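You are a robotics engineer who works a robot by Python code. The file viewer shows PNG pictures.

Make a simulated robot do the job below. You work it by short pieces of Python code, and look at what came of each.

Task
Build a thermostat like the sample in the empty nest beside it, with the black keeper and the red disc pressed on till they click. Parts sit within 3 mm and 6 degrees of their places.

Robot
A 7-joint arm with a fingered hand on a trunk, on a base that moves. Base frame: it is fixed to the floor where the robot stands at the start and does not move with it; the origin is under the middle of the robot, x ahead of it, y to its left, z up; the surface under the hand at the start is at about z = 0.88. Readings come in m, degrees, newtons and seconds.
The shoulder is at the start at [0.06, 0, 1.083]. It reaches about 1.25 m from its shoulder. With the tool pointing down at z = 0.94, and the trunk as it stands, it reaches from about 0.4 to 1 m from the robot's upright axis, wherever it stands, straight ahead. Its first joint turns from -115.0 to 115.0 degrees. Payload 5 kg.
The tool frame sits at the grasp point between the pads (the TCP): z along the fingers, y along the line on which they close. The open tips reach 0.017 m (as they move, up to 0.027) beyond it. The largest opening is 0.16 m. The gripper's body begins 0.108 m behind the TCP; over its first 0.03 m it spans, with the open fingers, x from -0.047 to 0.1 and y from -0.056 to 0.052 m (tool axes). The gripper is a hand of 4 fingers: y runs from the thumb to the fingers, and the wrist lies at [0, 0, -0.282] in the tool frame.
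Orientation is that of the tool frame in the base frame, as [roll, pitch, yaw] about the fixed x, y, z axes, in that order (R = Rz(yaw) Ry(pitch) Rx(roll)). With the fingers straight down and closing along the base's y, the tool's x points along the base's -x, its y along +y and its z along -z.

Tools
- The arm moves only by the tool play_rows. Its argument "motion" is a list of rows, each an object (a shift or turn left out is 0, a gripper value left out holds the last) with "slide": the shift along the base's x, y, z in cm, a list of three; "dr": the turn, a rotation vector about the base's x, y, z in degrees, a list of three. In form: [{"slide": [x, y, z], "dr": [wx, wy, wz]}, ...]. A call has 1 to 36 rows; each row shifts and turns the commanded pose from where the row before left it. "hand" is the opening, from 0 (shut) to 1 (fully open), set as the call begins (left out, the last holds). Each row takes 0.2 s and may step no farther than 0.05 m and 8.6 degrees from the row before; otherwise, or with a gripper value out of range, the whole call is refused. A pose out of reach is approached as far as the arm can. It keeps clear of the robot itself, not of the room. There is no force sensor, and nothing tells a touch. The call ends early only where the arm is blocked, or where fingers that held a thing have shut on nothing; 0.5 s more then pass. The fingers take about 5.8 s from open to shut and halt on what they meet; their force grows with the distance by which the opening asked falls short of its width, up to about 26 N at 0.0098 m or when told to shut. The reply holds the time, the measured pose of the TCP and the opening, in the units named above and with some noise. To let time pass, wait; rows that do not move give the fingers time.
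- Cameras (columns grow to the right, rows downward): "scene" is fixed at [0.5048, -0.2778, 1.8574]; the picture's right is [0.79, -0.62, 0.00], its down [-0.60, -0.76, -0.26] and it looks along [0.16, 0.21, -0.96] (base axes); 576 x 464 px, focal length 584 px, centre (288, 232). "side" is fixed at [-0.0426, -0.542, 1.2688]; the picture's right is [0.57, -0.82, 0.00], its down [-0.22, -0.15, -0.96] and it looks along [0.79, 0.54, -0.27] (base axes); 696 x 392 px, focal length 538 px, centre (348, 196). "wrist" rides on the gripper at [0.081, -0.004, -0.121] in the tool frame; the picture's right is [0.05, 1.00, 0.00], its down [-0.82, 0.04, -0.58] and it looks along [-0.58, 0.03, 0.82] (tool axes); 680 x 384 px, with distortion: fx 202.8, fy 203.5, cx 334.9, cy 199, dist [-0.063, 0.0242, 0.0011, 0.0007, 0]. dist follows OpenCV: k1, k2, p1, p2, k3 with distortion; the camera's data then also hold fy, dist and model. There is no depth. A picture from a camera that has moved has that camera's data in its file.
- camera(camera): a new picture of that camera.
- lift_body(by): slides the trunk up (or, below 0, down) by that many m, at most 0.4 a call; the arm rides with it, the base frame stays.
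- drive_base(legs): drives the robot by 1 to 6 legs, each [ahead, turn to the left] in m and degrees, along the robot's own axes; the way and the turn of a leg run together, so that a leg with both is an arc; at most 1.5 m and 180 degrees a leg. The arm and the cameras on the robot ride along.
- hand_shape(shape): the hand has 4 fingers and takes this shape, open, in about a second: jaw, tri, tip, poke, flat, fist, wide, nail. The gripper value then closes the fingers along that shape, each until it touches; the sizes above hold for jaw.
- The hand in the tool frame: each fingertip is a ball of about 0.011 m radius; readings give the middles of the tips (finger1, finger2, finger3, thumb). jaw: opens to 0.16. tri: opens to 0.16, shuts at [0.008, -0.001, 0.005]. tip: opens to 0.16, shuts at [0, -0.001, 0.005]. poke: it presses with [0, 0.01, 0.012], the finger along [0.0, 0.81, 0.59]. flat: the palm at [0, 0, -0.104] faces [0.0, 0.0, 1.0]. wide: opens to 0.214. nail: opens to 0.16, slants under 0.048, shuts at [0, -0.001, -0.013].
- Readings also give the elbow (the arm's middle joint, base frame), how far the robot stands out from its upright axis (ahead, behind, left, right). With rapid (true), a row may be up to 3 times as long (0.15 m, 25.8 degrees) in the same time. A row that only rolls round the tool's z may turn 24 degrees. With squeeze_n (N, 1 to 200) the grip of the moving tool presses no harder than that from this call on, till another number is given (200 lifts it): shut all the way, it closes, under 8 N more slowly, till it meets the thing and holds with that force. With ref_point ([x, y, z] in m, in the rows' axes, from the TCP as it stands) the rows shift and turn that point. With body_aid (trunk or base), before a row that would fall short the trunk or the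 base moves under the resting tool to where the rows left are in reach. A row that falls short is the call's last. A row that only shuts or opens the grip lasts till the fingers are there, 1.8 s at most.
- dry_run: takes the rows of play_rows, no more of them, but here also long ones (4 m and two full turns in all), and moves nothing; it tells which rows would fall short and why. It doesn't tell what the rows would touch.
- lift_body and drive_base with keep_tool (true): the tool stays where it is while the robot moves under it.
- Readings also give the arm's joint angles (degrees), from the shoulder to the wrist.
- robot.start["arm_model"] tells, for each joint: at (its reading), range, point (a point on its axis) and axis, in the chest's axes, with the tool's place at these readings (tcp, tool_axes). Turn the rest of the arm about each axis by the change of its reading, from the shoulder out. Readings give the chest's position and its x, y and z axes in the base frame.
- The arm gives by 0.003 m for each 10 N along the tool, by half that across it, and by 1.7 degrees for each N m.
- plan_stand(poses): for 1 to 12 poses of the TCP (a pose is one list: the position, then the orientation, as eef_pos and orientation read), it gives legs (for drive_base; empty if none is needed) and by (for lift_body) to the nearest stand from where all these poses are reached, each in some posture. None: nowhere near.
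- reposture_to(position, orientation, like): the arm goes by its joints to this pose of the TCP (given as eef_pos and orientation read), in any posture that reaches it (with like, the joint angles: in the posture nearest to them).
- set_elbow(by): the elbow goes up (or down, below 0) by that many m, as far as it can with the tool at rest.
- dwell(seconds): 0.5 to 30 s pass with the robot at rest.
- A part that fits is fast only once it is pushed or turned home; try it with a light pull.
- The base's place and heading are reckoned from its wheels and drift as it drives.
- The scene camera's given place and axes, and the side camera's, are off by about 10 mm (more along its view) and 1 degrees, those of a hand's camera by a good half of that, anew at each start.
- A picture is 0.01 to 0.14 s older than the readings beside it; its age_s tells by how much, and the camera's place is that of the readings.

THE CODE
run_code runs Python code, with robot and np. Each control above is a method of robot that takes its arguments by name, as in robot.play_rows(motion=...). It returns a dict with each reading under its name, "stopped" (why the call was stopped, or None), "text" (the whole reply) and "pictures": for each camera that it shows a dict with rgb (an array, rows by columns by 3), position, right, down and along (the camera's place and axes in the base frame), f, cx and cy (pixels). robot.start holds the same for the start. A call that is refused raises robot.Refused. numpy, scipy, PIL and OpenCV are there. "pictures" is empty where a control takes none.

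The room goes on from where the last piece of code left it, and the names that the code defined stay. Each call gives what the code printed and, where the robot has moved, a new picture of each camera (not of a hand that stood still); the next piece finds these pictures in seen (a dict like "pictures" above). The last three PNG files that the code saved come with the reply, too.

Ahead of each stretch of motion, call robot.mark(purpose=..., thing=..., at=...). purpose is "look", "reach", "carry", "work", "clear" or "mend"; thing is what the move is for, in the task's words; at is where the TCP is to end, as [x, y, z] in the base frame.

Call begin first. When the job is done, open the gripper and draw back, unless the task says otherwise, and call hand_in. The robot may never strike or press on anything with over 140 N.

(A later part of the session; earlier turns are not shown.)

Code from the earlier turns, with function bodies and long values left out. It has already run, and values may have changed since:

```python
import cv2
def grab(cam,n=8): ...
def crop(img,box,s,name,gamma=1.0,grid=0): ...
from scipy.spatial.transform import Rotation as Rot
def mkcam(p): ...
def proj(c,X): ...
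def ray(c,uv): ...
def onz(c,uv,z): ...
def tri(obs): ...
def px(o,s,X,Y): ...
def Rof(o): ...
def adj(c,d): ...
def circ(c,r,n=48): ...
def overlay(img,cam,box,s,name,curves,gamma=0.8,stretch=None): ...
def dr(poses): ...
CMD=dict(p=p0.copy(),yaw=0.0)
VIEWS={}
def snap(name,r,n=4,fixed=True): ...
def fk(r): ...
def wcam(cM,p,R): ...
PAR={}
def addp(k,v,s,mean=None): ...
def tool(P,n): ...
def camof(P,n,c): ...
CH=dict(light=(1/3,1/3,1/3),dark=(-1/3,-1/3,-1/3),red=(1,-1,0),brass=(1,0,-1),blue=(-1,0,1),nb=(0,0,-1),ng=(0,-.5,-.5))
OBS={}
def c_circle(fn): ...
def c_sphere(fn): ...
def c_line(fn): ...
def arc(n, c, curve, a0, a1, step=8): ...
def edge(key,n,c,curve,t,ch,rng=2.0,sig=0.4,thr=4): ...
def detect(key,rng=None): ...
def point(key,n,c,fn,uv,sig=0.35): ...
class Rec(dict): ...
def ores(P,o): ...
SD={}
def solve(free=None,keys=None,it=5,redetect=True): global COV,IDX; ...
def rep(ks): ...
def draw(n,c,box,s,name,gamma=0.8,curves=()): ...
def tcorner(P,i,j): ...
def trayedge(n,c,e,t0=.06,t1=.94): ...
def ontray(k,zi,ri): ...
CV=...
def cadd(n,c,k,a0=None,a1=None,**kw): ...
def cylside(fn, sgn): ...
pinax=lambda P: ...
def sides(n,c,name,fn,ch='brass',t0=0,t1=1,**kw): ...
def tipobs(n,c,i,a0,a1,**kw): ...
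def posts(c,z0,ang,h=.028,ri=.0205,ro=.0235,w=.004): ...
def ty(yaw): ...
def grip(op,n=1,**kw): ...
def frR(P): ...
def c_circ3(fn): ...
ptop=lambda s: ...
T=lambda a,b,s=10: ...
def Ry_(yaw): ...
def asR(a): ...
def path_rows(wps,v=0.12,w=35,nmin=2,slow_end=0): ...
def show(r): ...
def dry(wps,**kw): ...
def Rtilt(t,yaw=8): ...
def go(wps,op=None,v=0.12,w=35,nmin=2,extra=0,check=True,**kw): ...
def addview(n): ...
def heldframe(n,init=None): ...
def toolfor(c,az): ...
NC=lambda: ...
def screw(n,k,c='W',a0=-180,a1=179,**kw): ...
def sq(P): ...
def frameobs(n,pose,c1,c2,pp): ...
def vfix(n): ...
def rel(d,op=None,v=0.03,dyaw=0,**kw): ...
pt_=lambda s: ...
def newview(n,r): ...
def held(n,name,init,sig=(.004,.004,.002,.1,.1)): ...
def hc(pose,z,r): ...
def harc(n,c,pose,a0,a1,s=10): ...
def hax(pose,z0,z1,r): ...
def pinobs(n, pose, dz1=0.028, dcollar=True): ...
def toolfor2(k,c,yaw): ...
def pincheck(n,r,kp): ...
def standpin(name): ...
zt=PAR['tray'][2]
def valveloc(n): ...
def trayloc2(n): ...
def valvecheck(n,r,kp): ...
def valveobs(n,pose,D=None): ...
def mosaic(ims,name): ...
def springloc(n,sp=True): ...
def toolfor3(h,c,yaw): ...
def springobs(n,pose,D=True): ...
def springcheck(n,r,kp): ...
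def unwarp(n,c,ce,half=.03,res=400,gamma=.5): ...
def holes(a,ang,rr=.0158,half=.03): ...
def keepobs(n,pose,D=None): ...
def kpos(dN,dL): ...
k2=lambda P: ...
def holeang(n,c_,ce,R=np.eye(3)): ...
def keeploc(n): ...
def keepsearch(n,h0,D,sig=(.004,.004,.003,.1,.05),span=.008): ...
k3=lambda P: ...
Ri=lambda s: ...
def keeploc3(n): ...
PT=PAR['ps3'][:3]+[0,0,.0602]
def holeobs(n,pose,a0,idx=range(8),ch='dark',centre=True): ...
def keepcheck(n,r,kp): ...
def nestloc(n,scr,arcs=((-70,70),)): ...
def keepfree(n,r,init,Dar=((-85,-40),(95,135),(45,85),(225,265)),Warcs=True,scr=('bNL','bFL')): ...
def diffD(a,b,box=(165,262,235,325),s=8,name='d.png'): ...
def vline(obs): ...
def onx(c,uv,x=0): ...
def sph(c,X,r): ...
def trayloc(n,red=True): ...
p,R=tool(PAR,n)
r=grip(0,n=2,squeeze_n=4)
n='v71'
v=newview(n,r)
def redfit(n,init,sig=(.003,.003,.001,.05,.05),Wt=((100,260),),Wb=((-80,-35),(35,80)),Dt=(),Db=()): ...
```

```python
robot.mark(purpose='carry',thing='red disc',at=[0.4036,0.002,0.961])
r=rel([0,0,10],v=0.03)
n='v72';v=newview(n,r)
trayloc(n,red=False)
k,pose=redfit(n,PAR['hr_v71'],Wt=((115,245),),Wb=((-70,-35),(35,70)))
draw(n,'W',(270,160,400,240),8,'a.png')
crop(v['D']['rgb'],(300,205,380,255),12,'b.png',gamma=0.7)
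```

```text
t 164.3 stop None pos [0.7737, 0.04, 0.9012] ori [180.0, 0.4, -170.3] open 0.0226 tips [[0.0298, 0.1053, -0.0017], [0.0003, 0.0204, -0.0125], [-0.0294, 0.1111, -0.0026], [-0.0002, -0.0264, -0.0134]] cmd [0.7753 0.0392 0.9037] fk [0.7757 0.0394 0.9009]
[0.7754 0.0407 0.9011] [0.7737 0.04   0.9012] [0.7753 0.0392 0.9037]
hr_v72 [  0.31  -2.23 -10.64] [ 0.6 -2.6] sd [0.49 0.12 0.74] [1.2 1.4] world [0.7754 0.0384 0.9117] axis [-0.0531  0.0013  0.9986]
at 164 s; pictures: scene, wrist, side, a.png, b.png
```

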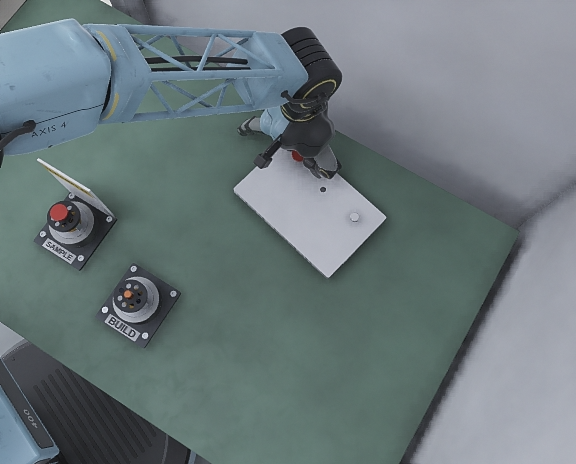

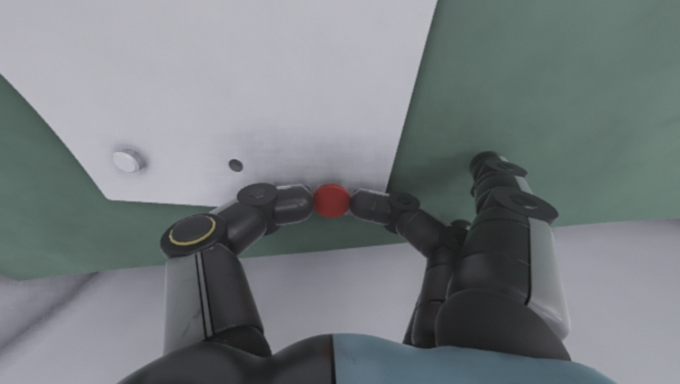

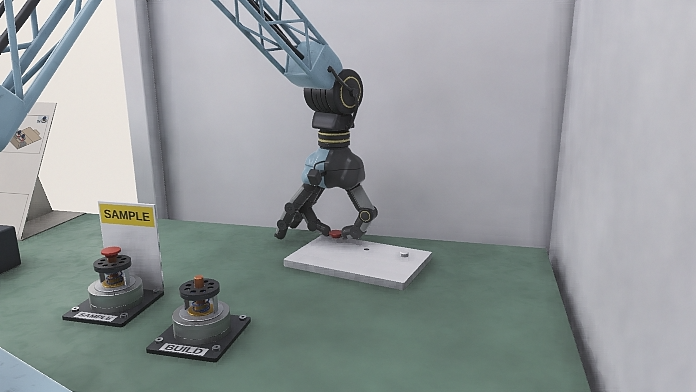

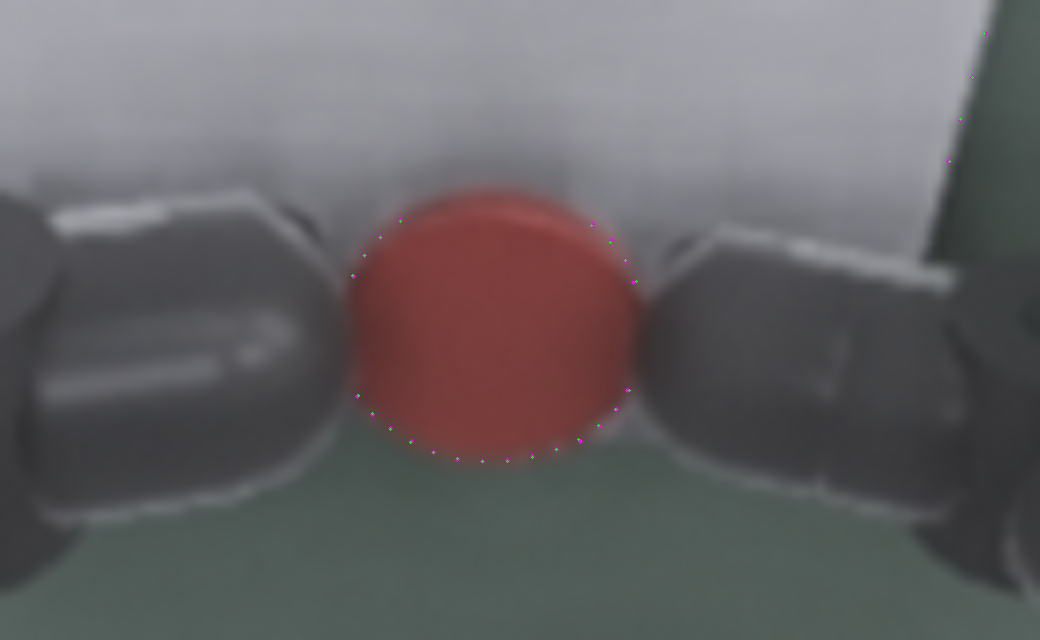

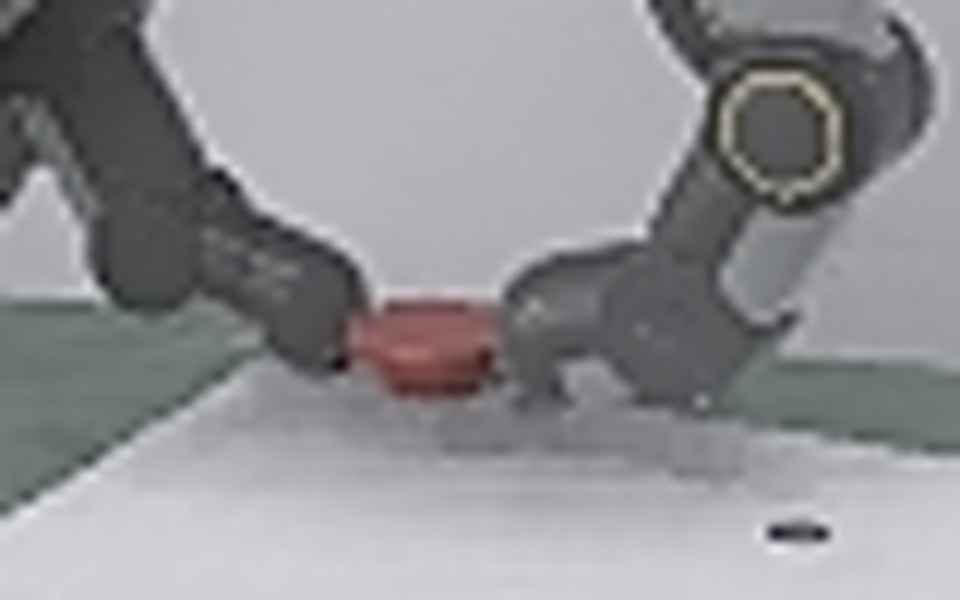

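```python
print(PT,PAR['pt_v61'],PAR['pt_v65'],PAR['pt_v66'],PAR['ps3'],PAR['pin_d'],PAR['kf_v67'])
print([k for k in OBS if 'v67' in k],[k for k in OBS if 'v66' in k])
print(CV['spT'],CV['srT'],CV['srB'])
for k in OBS:
    if 'v66' in k and OBS[k]['kind']=='e': print(k,OBS[k]['ch'],np.degrees(OBS[k]['t0'][[0,-1]]))
```

```text
[0.4038 0.0003 0.9658] [0.4038 0.0003 0.9662] [0.4038 0.0013 0.9658] [0.4022 0.0003 0.9672] [ 0.4038  0.0003  0.9056 -0.     -0.0001] [0.0602 0.0055 0.0081 0.008 ] [ 0.4035  0.0001  0.9437  0.0034 -0.0107]
['v67WscrbNL', 'v67WscrbNR', 'v67WnestO-55', 'v67hkT', 'v67hkB', 'v67kfD-85'] ['v66WscrbNL', 'v66WscrbNR', 'v66WnestO-55', 'v66hkT', 'v66hkB', 'v66kfD-85', 'v66ptW', 'v66ptD']
(<function c_circle.<locals>.f at 0x7f581b891a80>, 'blue', 100, 260) (<function c_circle.<locals>.f at 0x7f581ba55bc0>, 'red', 95, 265) (<function c_circle.<locals>.f at 0x7f581ba55580>, 'red', -80, 80)
v66WscrbNL light [-305.6297   30.3703]
v66WscrbNR light [-28.4506 307.5494]
v66WnestO-55 light [-221.6308 -111.6308]
v66hkT dark [-46.9659  72.0341]
v66hkB dark [-236.9659  -96.9659]
v66kfD-85 dark [-214.1076 -130.1076]
v66ptW brass [-87.141 112.859]
v66ptD red [-39.3092 136.6908]
at 164 s; pictures: none, as the robot has not moved
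```

```python
addp('pt2',[0.4036,0.0002,0.9658],[.003,.003,.0004])
cP=c_circle(lambda P:(*P['pt2'],0.0055))
edge('v67ptW','v67','W',cP,arc('v67','W',cP,80,280,12),'brass',rng=2.5)
edge('v67ptD','v67','D',cP,arc('v67','D',cP,90,270,16),'red',rng=2.5)
edge('v72ptD','v72','D',cP,arc('v72','D',cP,90,270,16),'red',rng=2.5)
edge('v71ptD','v71','D',cP,arc('v71','D',cP,90,270,16),'red',rng=2.5)
solve(['pt2'],it=6);rep(['pt2'])
a=draw('v67','W',(305,175,365,225),10,'a.png');b=draw('v72','D',(170,260,230,310),10,'a.png')
mosaic([a,b],'a.png')
ims=[]
for m in ['v70','v71','v72']:
    im=VIEWS[m]['W']['rgb'][175:227,305:360]
    g=(im[...,0]-90)*255/80
    ims.append(cv2.resize(np.clip(np.stack([g]*3,-1),0,255).astype(np.uint8),None,fx=8,fy=8,interpolation=cv2.INTER_CUBIC))
mosaic(ims,'b.png')
```

```text
pt2 [403.44   0.21 965.8 ] +- [0.17 0.13 0.16]
at 164 s; pictures: a.png, b.png
```

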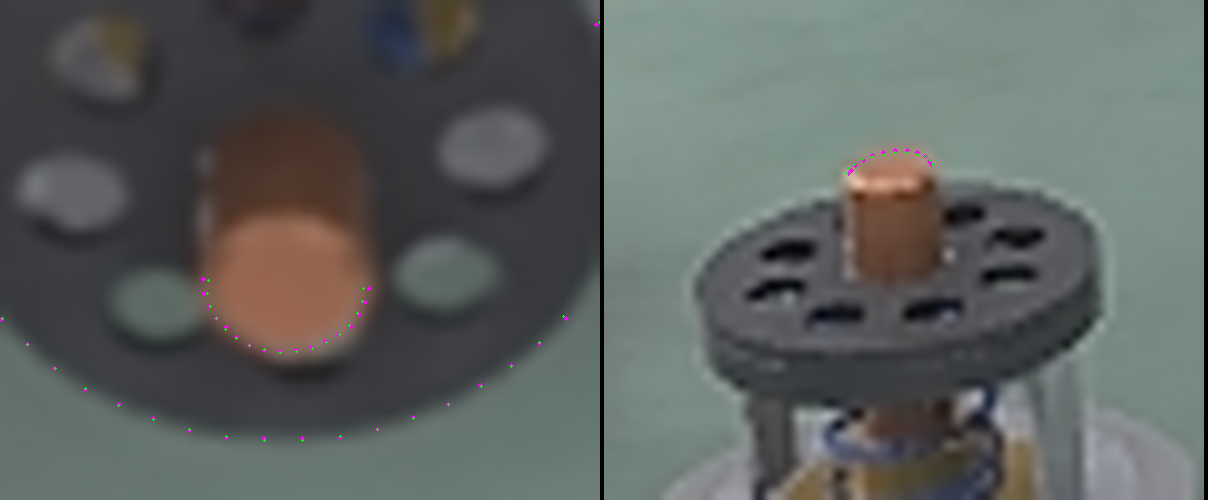

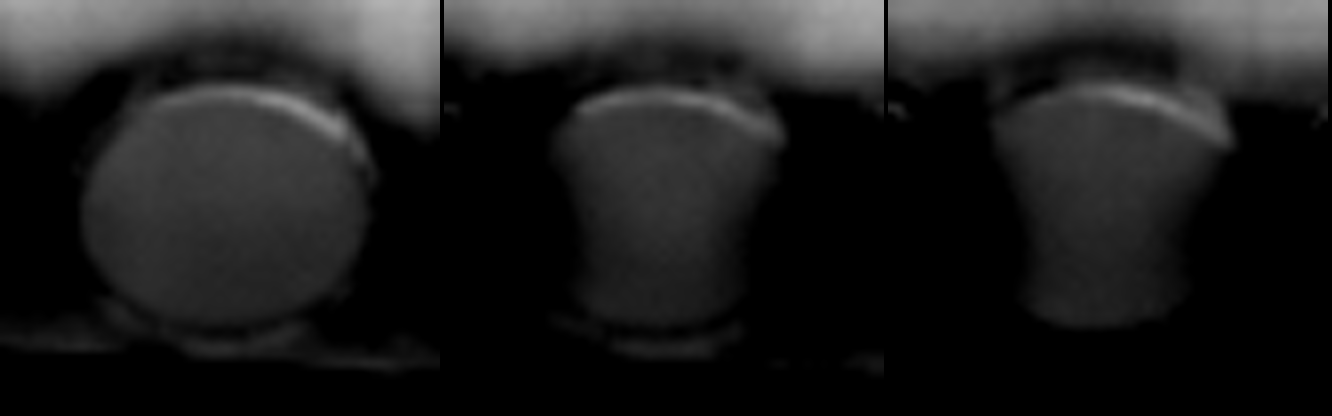

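```python
PT=PAR['pt2'].copy()
h=[0.0003,-0.0022,-0.0105,0,0]
pt,Rt=toolfor3(h,[PT[0],PT[1],0.9815],10)
print(pt)
r=go([(np.array([0.74,0.033,0.915]),10),(np.array([0.58,0.005,0.925]),10),(np.array([0.46,0.002,0.978]),10),(pt+[0.012,0,0.006],10),(pt,10)],v=0.13)
n='v73';v=newview(n,r)
nestloc(n,['bNL','bNR'],arcs=((-55,55),))
print(tool(PAR,n)[0])
k,pose=redfit(n,PAR['hr_v72'],Wt=((115,245),),Wb=((-70,-35),(35,70)))
draw(n,'W',(260,80,410,240),6,'a.png')
draw(n,'D',(160,235,240,310),12,'b.png',curves=[hc(pose,0,0.0136)(PAR,np.linspace(0,6.29,50),None)[0]])
```

```text
[0.4034 0.0024 0.971 ]
t 168.2 stop None pos [0.4038, 0.0036, 0.9687] ori [180.0, 0.4, -170.3] open 0.0223 tips [[0.0298, 0.1053, -0.0017], [0.0003, 0.0204, -0.0125], [-0.0294, 0.1111, -0.0026], [-0.0002, -0.0264, -0.0134]] cmd [0.4034 0.0024 0.971 ] fk [0.404  0.0033 0.9682]
[0.4032 0.004  0.9681]
hr_v73 [  0.58  -2.29 -10.56] [-0.1 -3.5] sd [0.49 0.12 0.74] [1.3 1.4] world [0.403  0.0017 0.9787] axis [-0.066  -0.0143  0.9977]
at 168 s; pictures: scene, wrist, side, a.png, b.png
```

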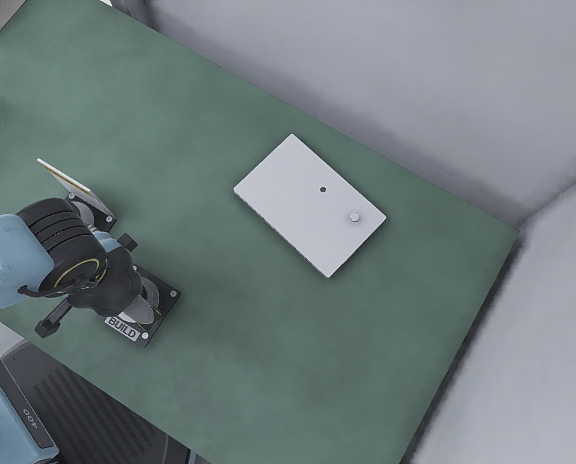

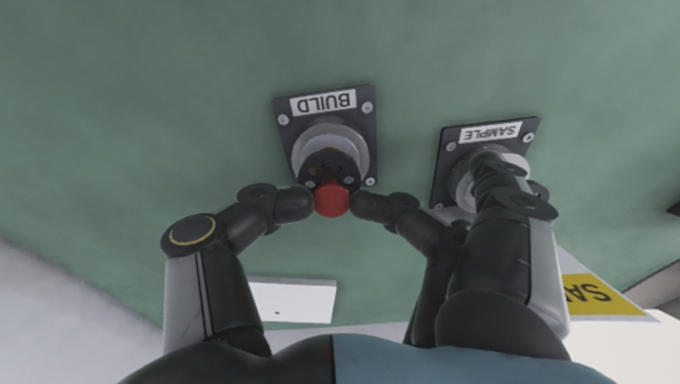

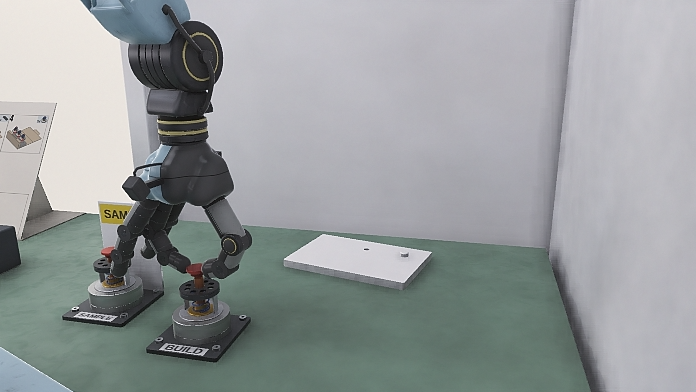

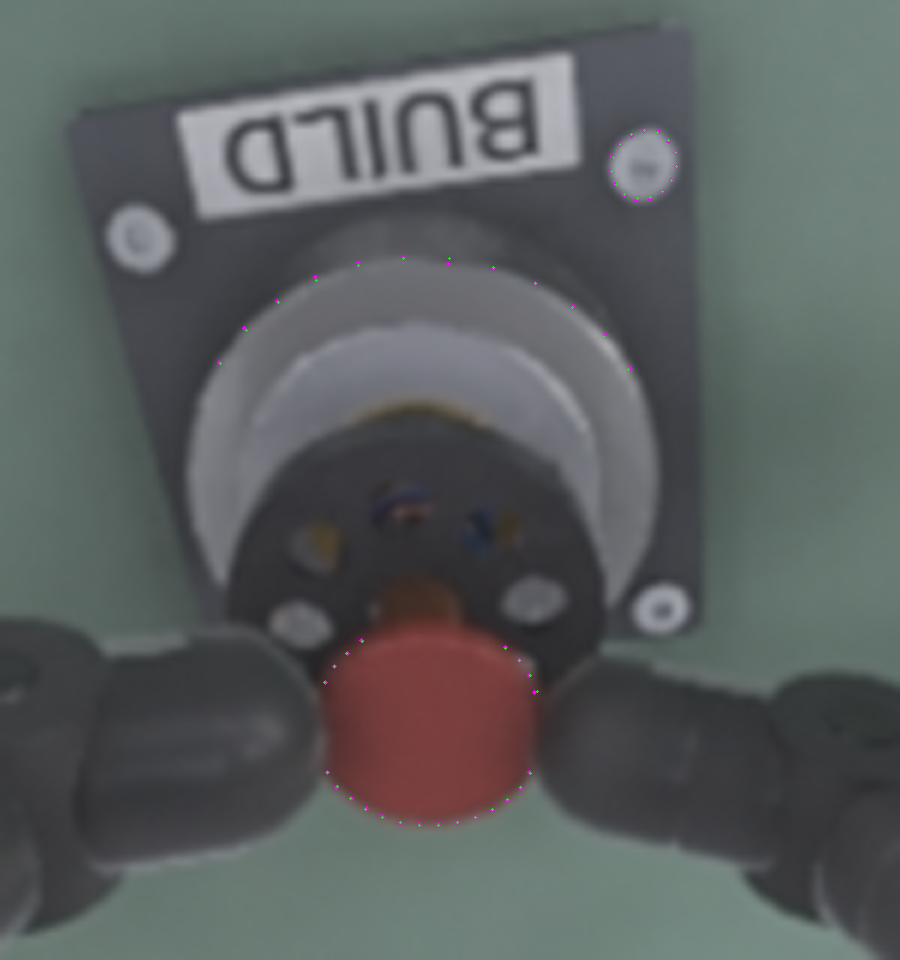

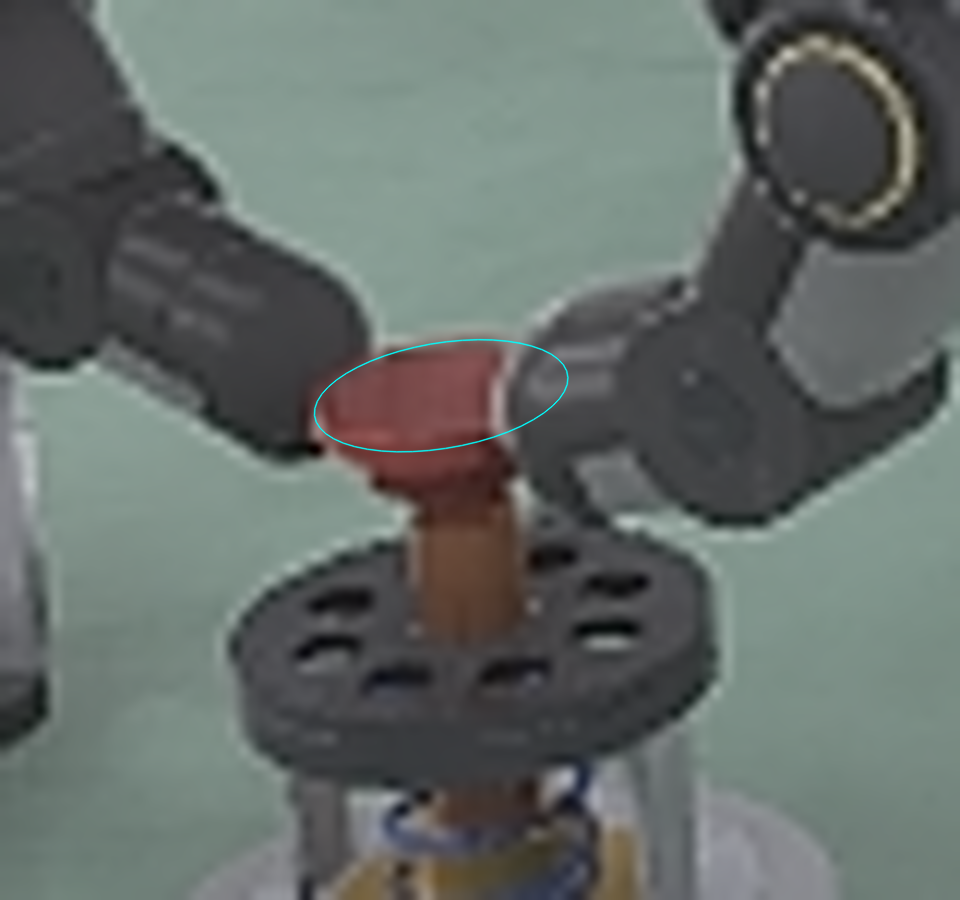

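```python
def nloc(n):
    for s in ['bNL','bNR','bFL']: 
        if s=='bFL' and VIEWS[n]['p'][2]<0.964: continue
        screw(n,s,rng=3)
    cadd(n,'W','nestO',-55,55,sig=.7,rng=3); solve(['pose_'+n],it=6); print('tool',tool(PAR,n)[0],'cmd',CMD['p'])
nloc(n)
CH['redL']=(1.6,-1.0,-0.2)
print(CH)
VIEWS[n]['D']=grab('side',16);VIEWS[n]['W']=grab('wrist',12)
k,pose=redfit(n,[0.0003,-0.0022,-0.0104,0,0],sig=(.003,.003,.001,.08,.08),Wt=((115,245),),Wb=((-70,-35),(35,70)),Dt=((150,210),),Db=((-75,-45),))
tt=np.linspace(0,6.29,50)
cs=[hc(pose,0,0.0136)(PAR,tt,None)[0],hc(pose,-0.0093,0.0083)(PAR,tt,None)[0],cP(PAR,tt,None)[0]]
a=draw(n,'D',(178,255,218,295),14,'b.png',curves=cs)
b=crop(VIEWS[n]['D']['rgb'],(178,255,218,295),14,'b.png',gamma=0.7)
sp=lambda P:(P['sr'],np.eye(3))
c=overlay(VIEWS['v72']['D']['rgb'],camof(PAR,'v72','D'),(92,236,132,276),14,'c.png',[hc(sp,0,0.0136)(PAR,tt,None)[0],hc(sp,-0.0093,0.0083)(PAR,tt,None)[0]])
mosaic([a,b,c],'b.png')
a=draw(n,'W',(300,165,365,230),10,'a.png',curves=cs);b=crop(VIEWS[n]['W']['rgb']*1.7,(300,165,365,230),10,'a.png',gamma=1)
mosaic([a,b],'a.png')
```

```text
tool [0.4032 0.0041 0.968 ] cmd [0.4034 0.0024 0.971 ]
{'light': (0.3333333333333333, 0.3333333333333333, 0.3333333333333333), 'dark': (-0.3333333333333333, -0.3333333333333333, -0.3333333333333333), 'red': (1, -1, 0), 'brass': (1, 0, -1), 'blue': (-1, 0, 1), 'nb': (0, 0, -1), 'ng': (0, -0.5, -0.5), 'redL': (1.6, -1.0, -0.2)}
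hr_v73 [  0.61  -2.21 -10.74] [-0.1 -3. ] sd [0.27 0.12 0.33] [1.2 0.8] world [0.4029 0.0018 0.9787] axis [-0.0582 -0.0126  0.9982]
at 168 s; pictures: c.png, b.png, a.png
```

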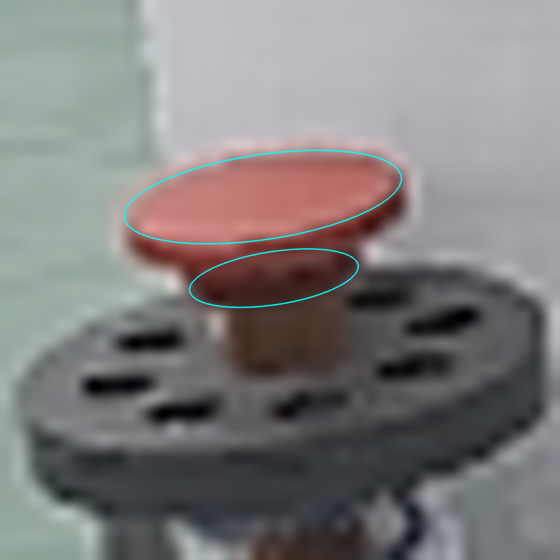

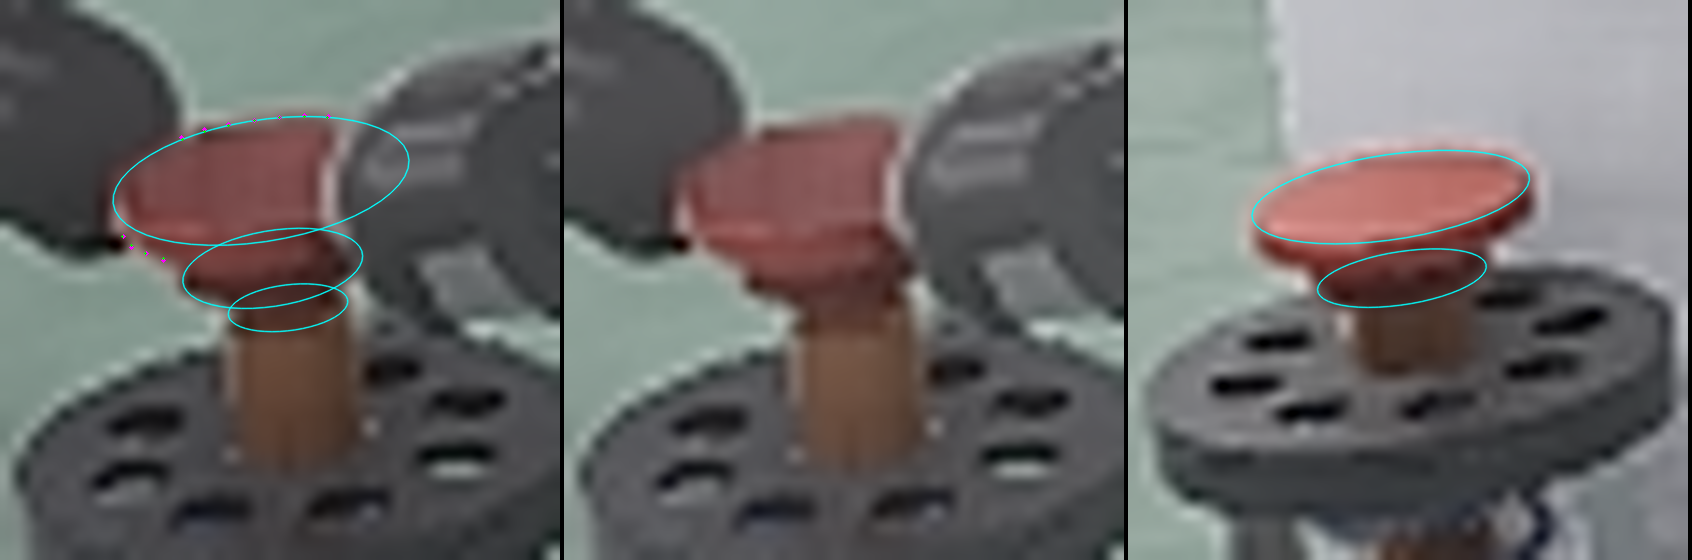

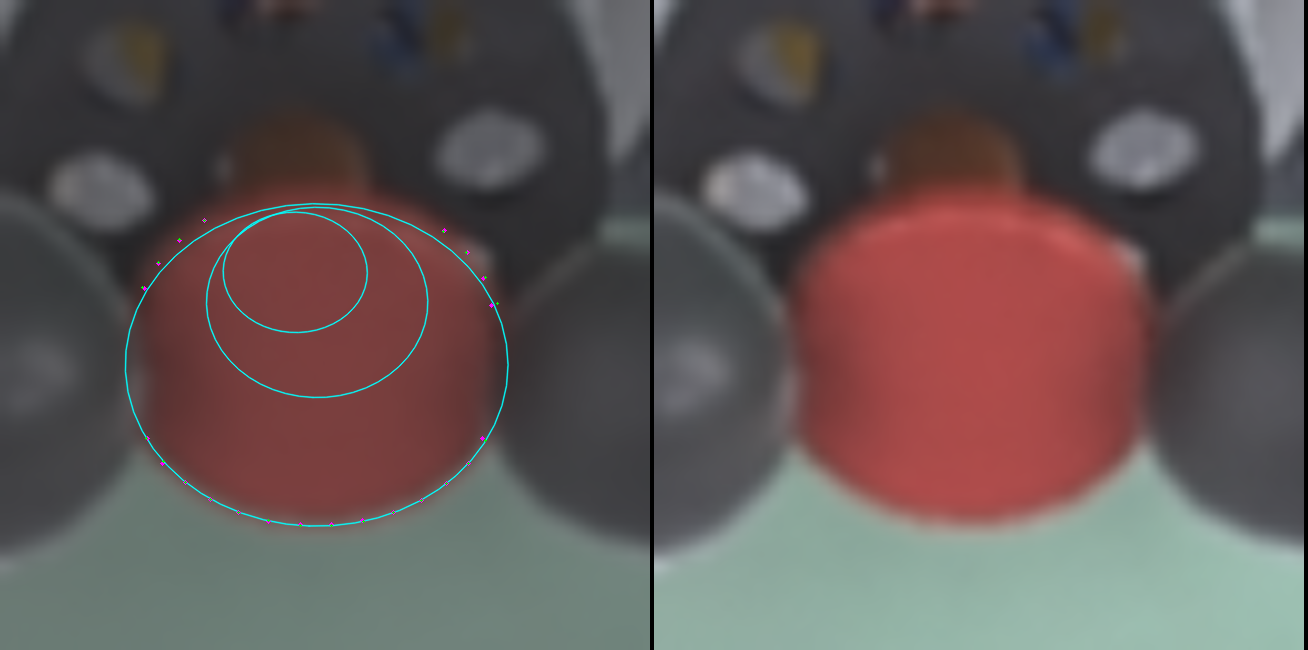

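```python
r=rel([0.1,-1.6,-2.2])
n='v74';v=newview(n,r)
def redview(n,prev,sig=(.003,.003,.001,.08,.08)):
    nloc(n)
    VIEWS[n]['D']=grab('side',12)
    k,pose=redfit(n,prev,sig=sig,Wt=((115,245),),Wb=((-70,-35),(35,70)),Dt=((150,210),),Db=((-75,-45),))
    c,Rr=pose(PAR);print('hub bottom - pin top',np.round((c-Rr[:,2]*0.0093-PT)*1000,2))
    cs=[hc(pose,0,0.0136)(PAR,tt,None)[0],hc(pose,-0.0093,0.0083)(PAR,tt,None)[0],cP(PAR,tt,None)[0]]
    a=draw(n,'D',(178,255,218,300),14,'b.png',curves=cs)
    b=crop(VIEWS[n]['D']['rgb'],(178,255,218,300),14,'b.png',gamma=0.7)
    mosaic([a,b],'b.png')
    a=draw(n,'W',(300,165,365,230),9,'a.png',curves=cs);b=crop(VIEWS[n]['W']['rgb']*1.7,(300,165,365,230),9,'a.png',gamma=1)
    mosaic([a,b],'a.png')
    return k,pose
k,pose=redview(n,PAR['hr_v73'])
```

```text
t 169.0 stop None pos [0.4022, 0.0015, 0.9661] ori [180.0, 0.4, -170.3] open 0.0223 tips [[0.0298, 0.1053, -0.0017], [0.0003, 0.0204, -0.0125], [-0.0294, 0.1111, -0.0026], [-0.0002, -0.0264, -0.0134]] cmd [0.4035 0.0008 0.9688] fk [0.4037 0.0007 0.967 ]
tool [0.4027 0.0018 0.9669] cmd [0.4035 0.0008 0.9688]
hr_v74 [  0.59  -2.25 -10.85] [ 0.1 -2.3] sd [0.28 0.12 0.34] [1.2 0.8] world [ 0.4025 -0.0006  0.9777] axis [-0.0464 -0.0065  0.9989]
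hub bottom - pin top [-0.54 -0.73  2.66]
at 169 s; pictures: scene, wrist, side, b.png, a.png
```

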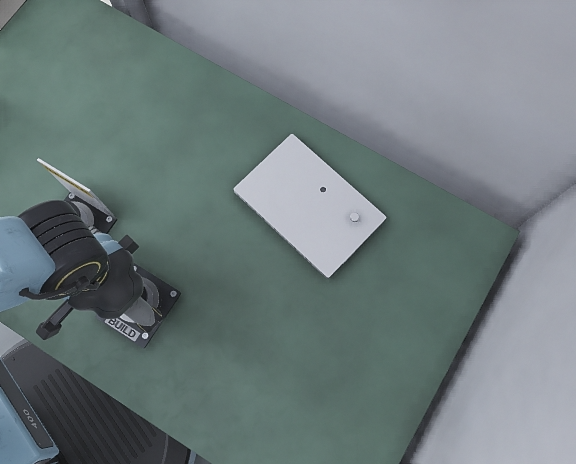

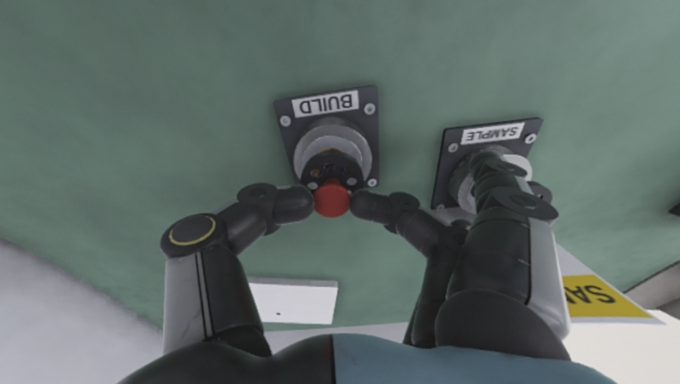

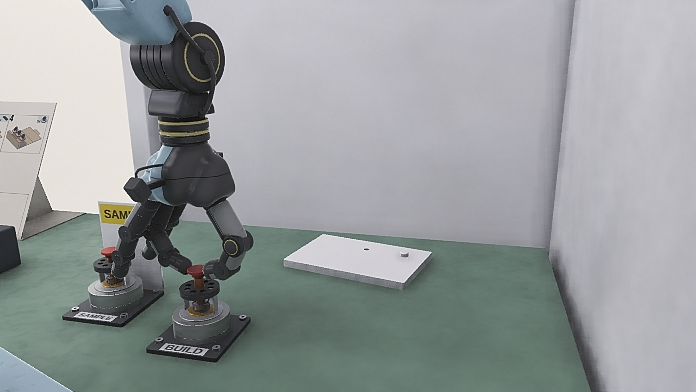

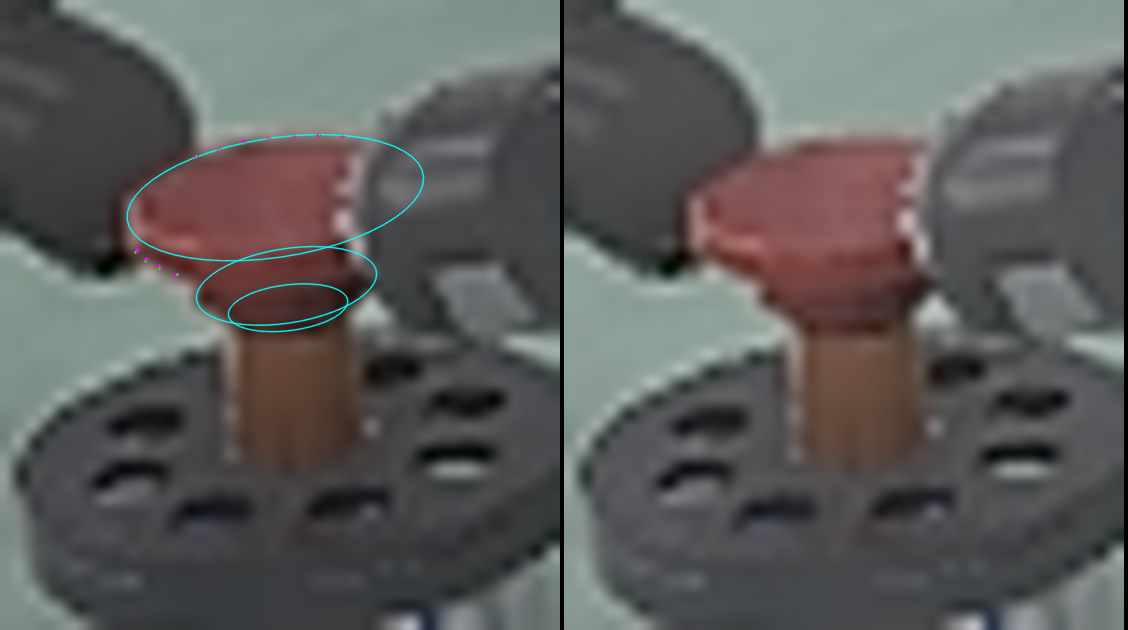

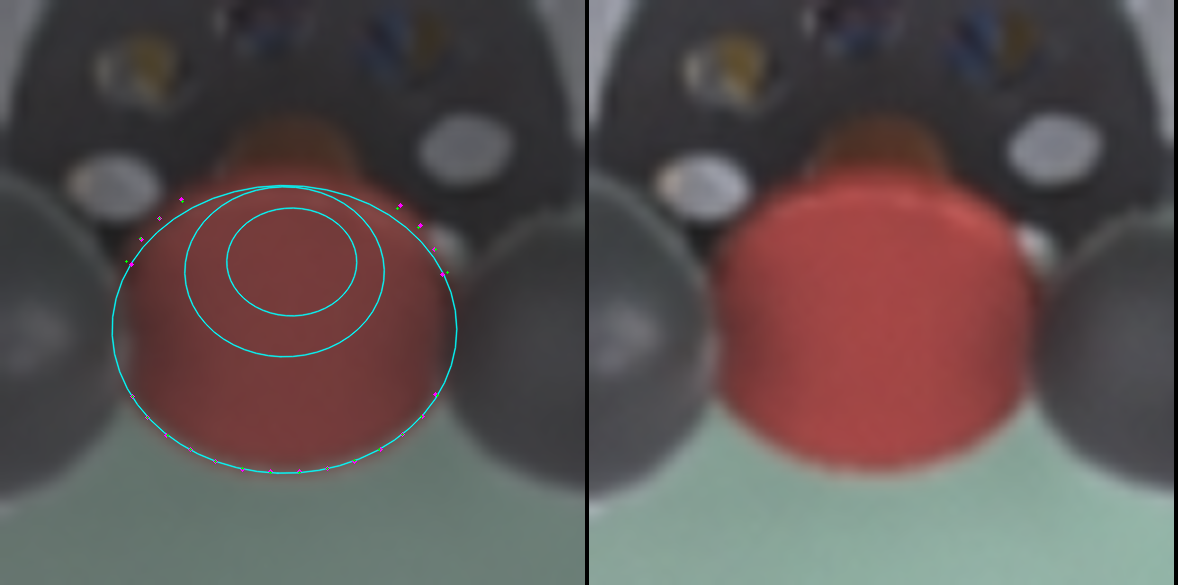

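```python
r=go([(CMD['p']+[0.0005,0.0005,-0.001],10),(CMD['p']+[0.0005,0.0005,-0.0043],10)],v=0.012)
n='v75';v=newview(n,r)
k,pose=redview(n,PAR['hr_v74'],sig=(.003,.003,.002,.15,.15))
```

```text
t 169.8 stop None pos [0.4027, 0.0016, 0.9629] ori [180.0, 0.4, -170.3] open 0.0224 tips [[0.0298, 0.1053, -0.0017], [0.0003, 0.0204, -0.0125], [-0.0294, 0.1111, -0.0026], [-0.0002, -0.0264, -0.0134]] cmd [0.404  0.0013 0.9645] fk [0.4035 0.001  0.9631]
tool [0.4029 0.0017 0.9628] cmd [0.404  0.0013 0.9645]
hr_v75 [  0.67  -2.18 -11.06] [-0.3 -4.7] sd [0.29 0.12 0.36] [1.4 0.9] world [ 0.4026 -0.0006  0.9739] axis [-0.0863 -0.0201  0.9961]
hub bottom - pin top [-0.06 -0.61 -1.2 ]
at 170 s; pictures: scene, wrist, side, b.png, a.png
```

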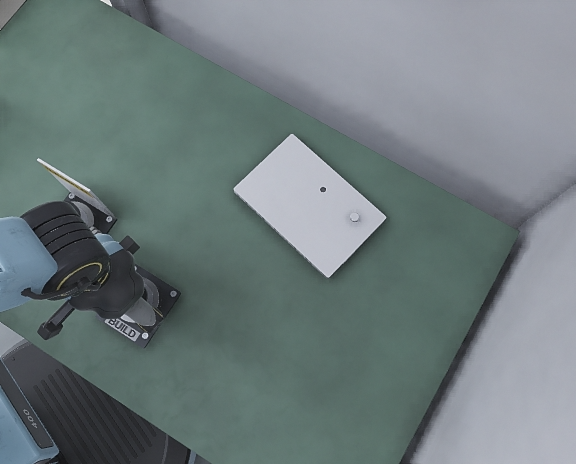

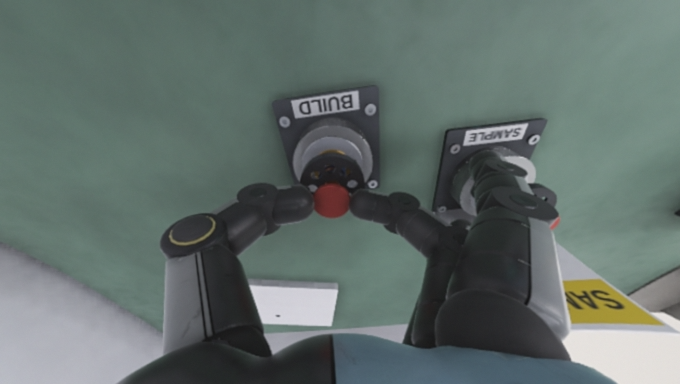

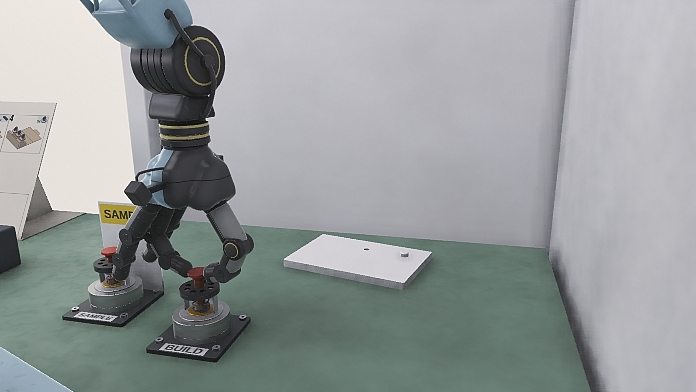

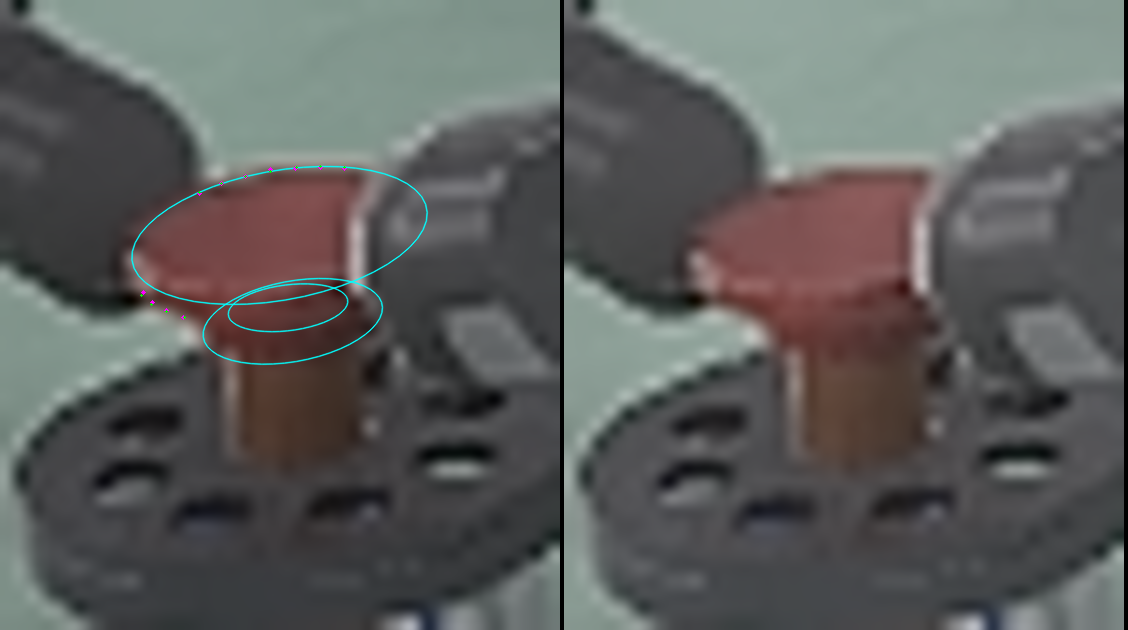

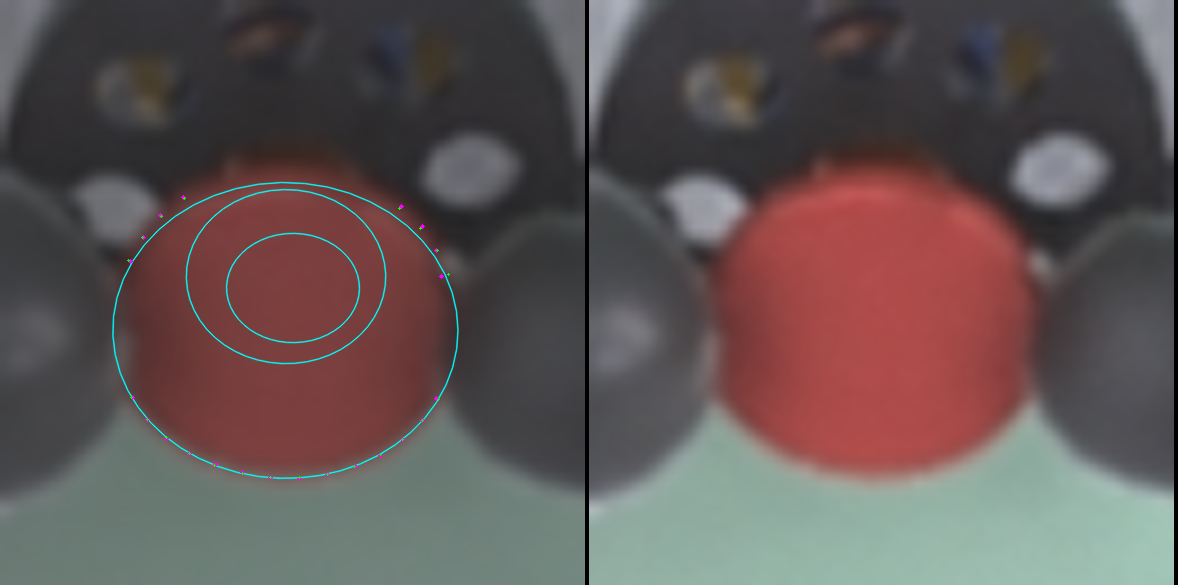

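```python
r=go([(CMD['p']+[0.0009,0.0007,-0.0007],10),(CMD['p']+[0.0009,0.0007,-0.0035],10)],v=0.010)
n='v76';v=newview(n,r)
k,pose=redview(n,PAR['hr_v74'],sig=(.003,.003,.002,.15,.15))
```

```text
t 171.1 stop None pos [0.4043, 0.0014, 0.9601] ori [180.0, 0.4, -170.3] open 0.0224 tips [[0.0298, 0.1053, -0.0017], [0.0003, 0.0204, -0.0125], [-0.0294, 0.1111, -0.0026], [0.0003, -0.026, -0.0135]] cmd [0.4049 0.002  0.961 ] fk [0.4058 0.0017 0.9603]
tool [0.405  0.0018 0.9599] cmd [0.4049 0.002  0.961 ]
hr_v76 [  0.89  -1.94 -11.06] [ 0.7 -2.3] sd [0.28 0.12 0.35] [1.2 0.8] world [ 0.4044 -0.0003  0.971 ] axis [-0.0492  0.0039  0.9988]
hub bottom - pin top [ 1.37 -0.53 -4.11]
at 171 s; pictures: scene, wrist, side, b.png, a.png
```

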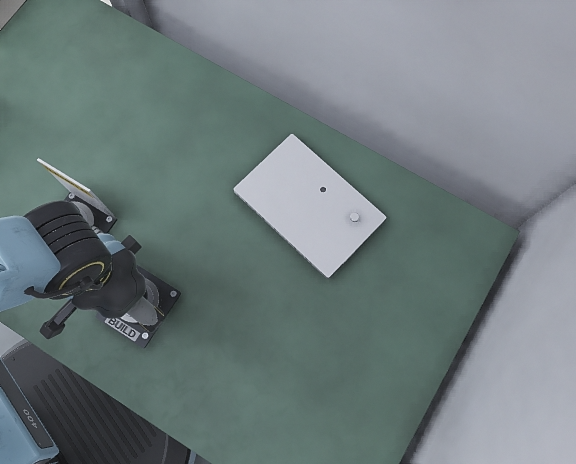

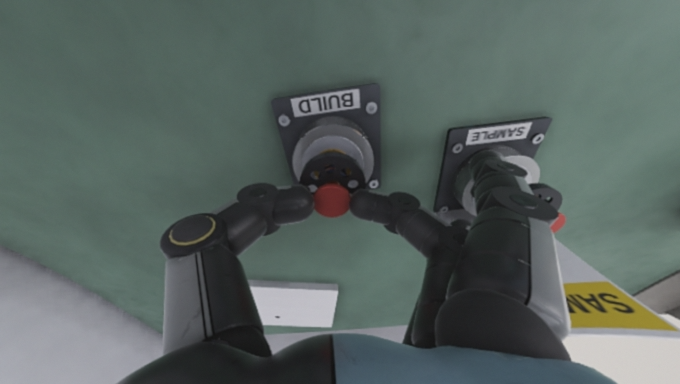

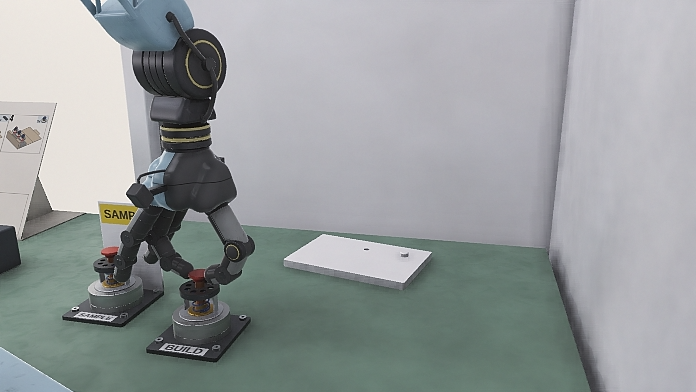

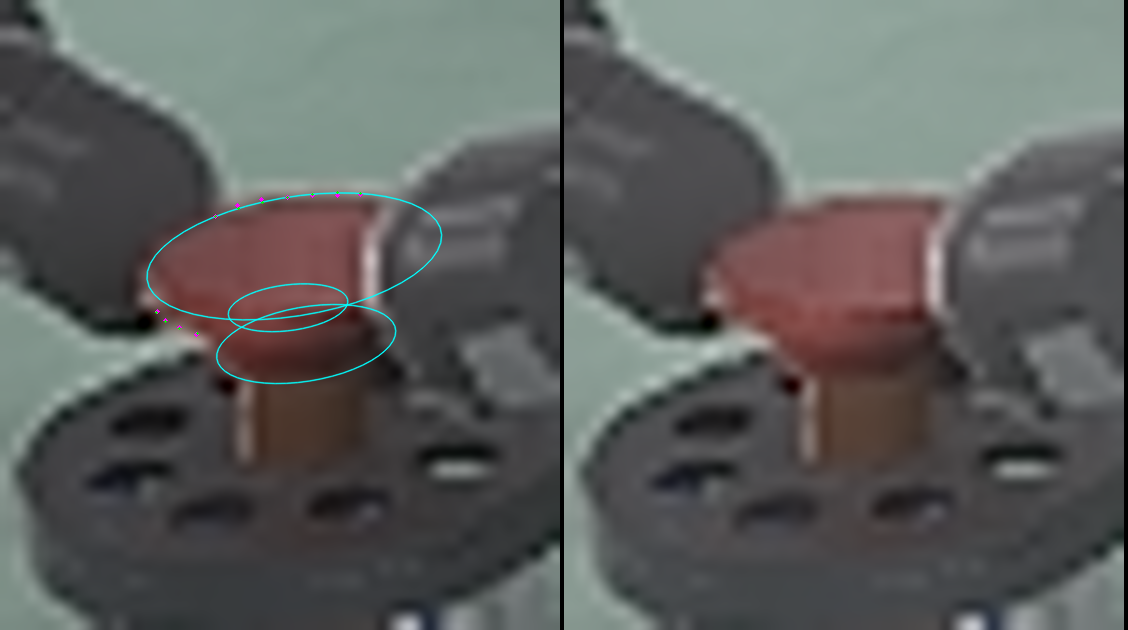

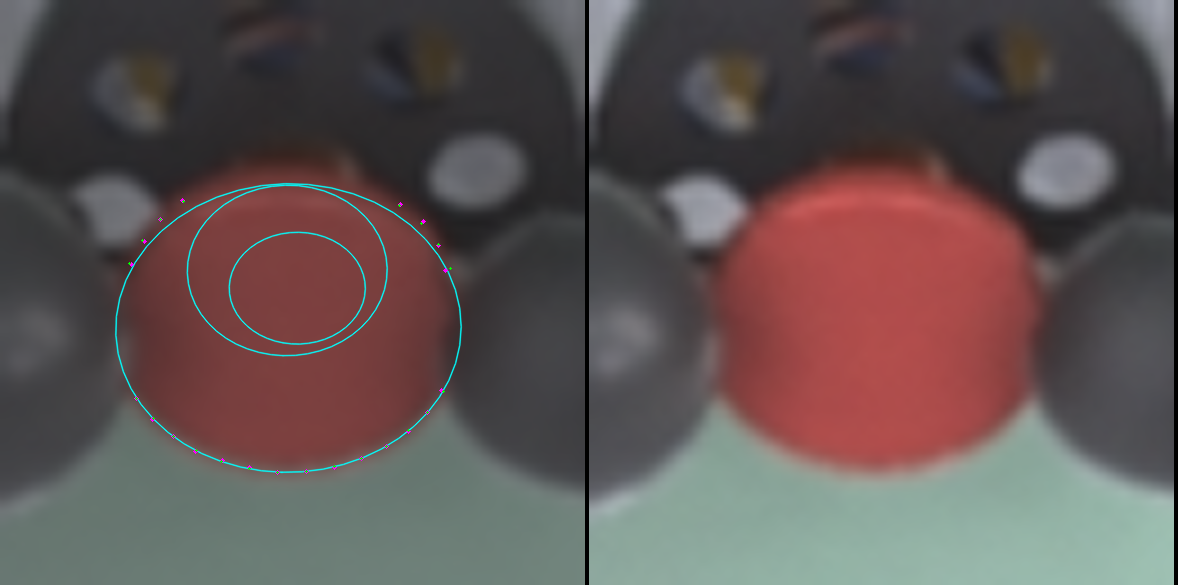

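```python
robot.mark(purpose='work',thing='red disc',at=[0.4035,0.001,0.966])
r=grip(0.032)
r=go([(CMD['p']+[-0.0005,-0.0003,0.008],10),(np.array([0.4038,0.0004,0.9755]),10)],v=0.035)
n='v77';v=newview(n,r)
nloc(n)
VIEWS[n]['D']=grab('side',16)
def redfree(n,init,W=True,Dt=((110,250),),Db=((-80,-40),),Wt=((100,260),),Wb=((-80,-35),(35,80)),sig=(.002,.002,.003,.03,.03)):
    k='rf_'+n;addp(k,init,sig)
    pose=lambda P:(P[k][:3],Rot.from_rotvec(np.r_[P[k][3:5],0]).as_matrix())
    cT=hc(pose,0,0.0136);cB=hc(pose,-0.0020,0.0136)
    for i in range(2):
        if W:
            for a in Wt: edge(f'{n}WfT{a[0]}',n,'W',cT,harc(n,'W',pose,*a),'red',rng=3)
            for a in Wb: edge(f'{n}WfB{a[0]}',n,'W',cB,harc(n,'W',pose,*a),'red',rng=3)
        for a in Dt: edge(f'{n}DfT{a[0]}',n,'D',cT,harc(n,'D',pose,*a),'red',rng=2.5)
        for a in Db: edge(f'{n}DfB{a[0]}',n,'D',cB,harc(n,'D',pose,*a),'red',rng=2.5)
        solve([k],it=6)
    print(k,np.round(PAR[k][:3]*1000,2),np.round(np.degrees(PAR[k][3:]),1),'sd',np.round(SD[k][:3]*1000,2))
    cs=[cT(PAR,tt,None)[0]]
    a=draw(n,'D',(174,250,224,320),10,'b.png',curves=cs);b=crop(VIEWS[n]['D']['rgb'],(174,250,224,320),10,'b.png',gamma=0.7);mosaic([a,b],'b.png')
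    draw(n,'W',(280,140,390,235),8,'a.png',curves=cs)
    return k,pose
k,pose=redfree(n,[0.404,0,0.971,0,0])
```

```text
t 172.6 stop None pos [0.4044, 0.0015, 0.9598] ori [180.0, 0.4, -170.3] open 0.032 tips [[0.0297, 0.1209, -0.0116], [-0.0002, 0.0271, -0.0114], [-0.0302, 0.1215, -0.0128], [-0.0002, -0.0281, -0.0142]] cmd [0.4049 0.002  0.961 ] fk [0.4065 0.0018 0.9602]
t 173.8 stop None pos [0.4038, -0.0006, 0.9732] ori [179.9, 0.3, -170.3] open 0.032 tips [[0.0297, 0.1252, -0.0159], [-0.0002, 0.0271, -0.0114], [-0.0299, 0.1249, -0.0152], [-0.0002, -0.0281, -0.0142]] cmd [0.4038 0.0004 0.9755] fk [ 0.4047 -0.0005  0.9729]
tool [ 0.4045 -0.0005  0.9728] cmd [0.4038 0.0004 0.9755]
rf_v77 [403.81  -0.06 971.03] [ 0.8 -2.4] sd [0.22 0.12 0.28]
at 174 s; pictures: scene, wrist, side, b.png, a.png
```

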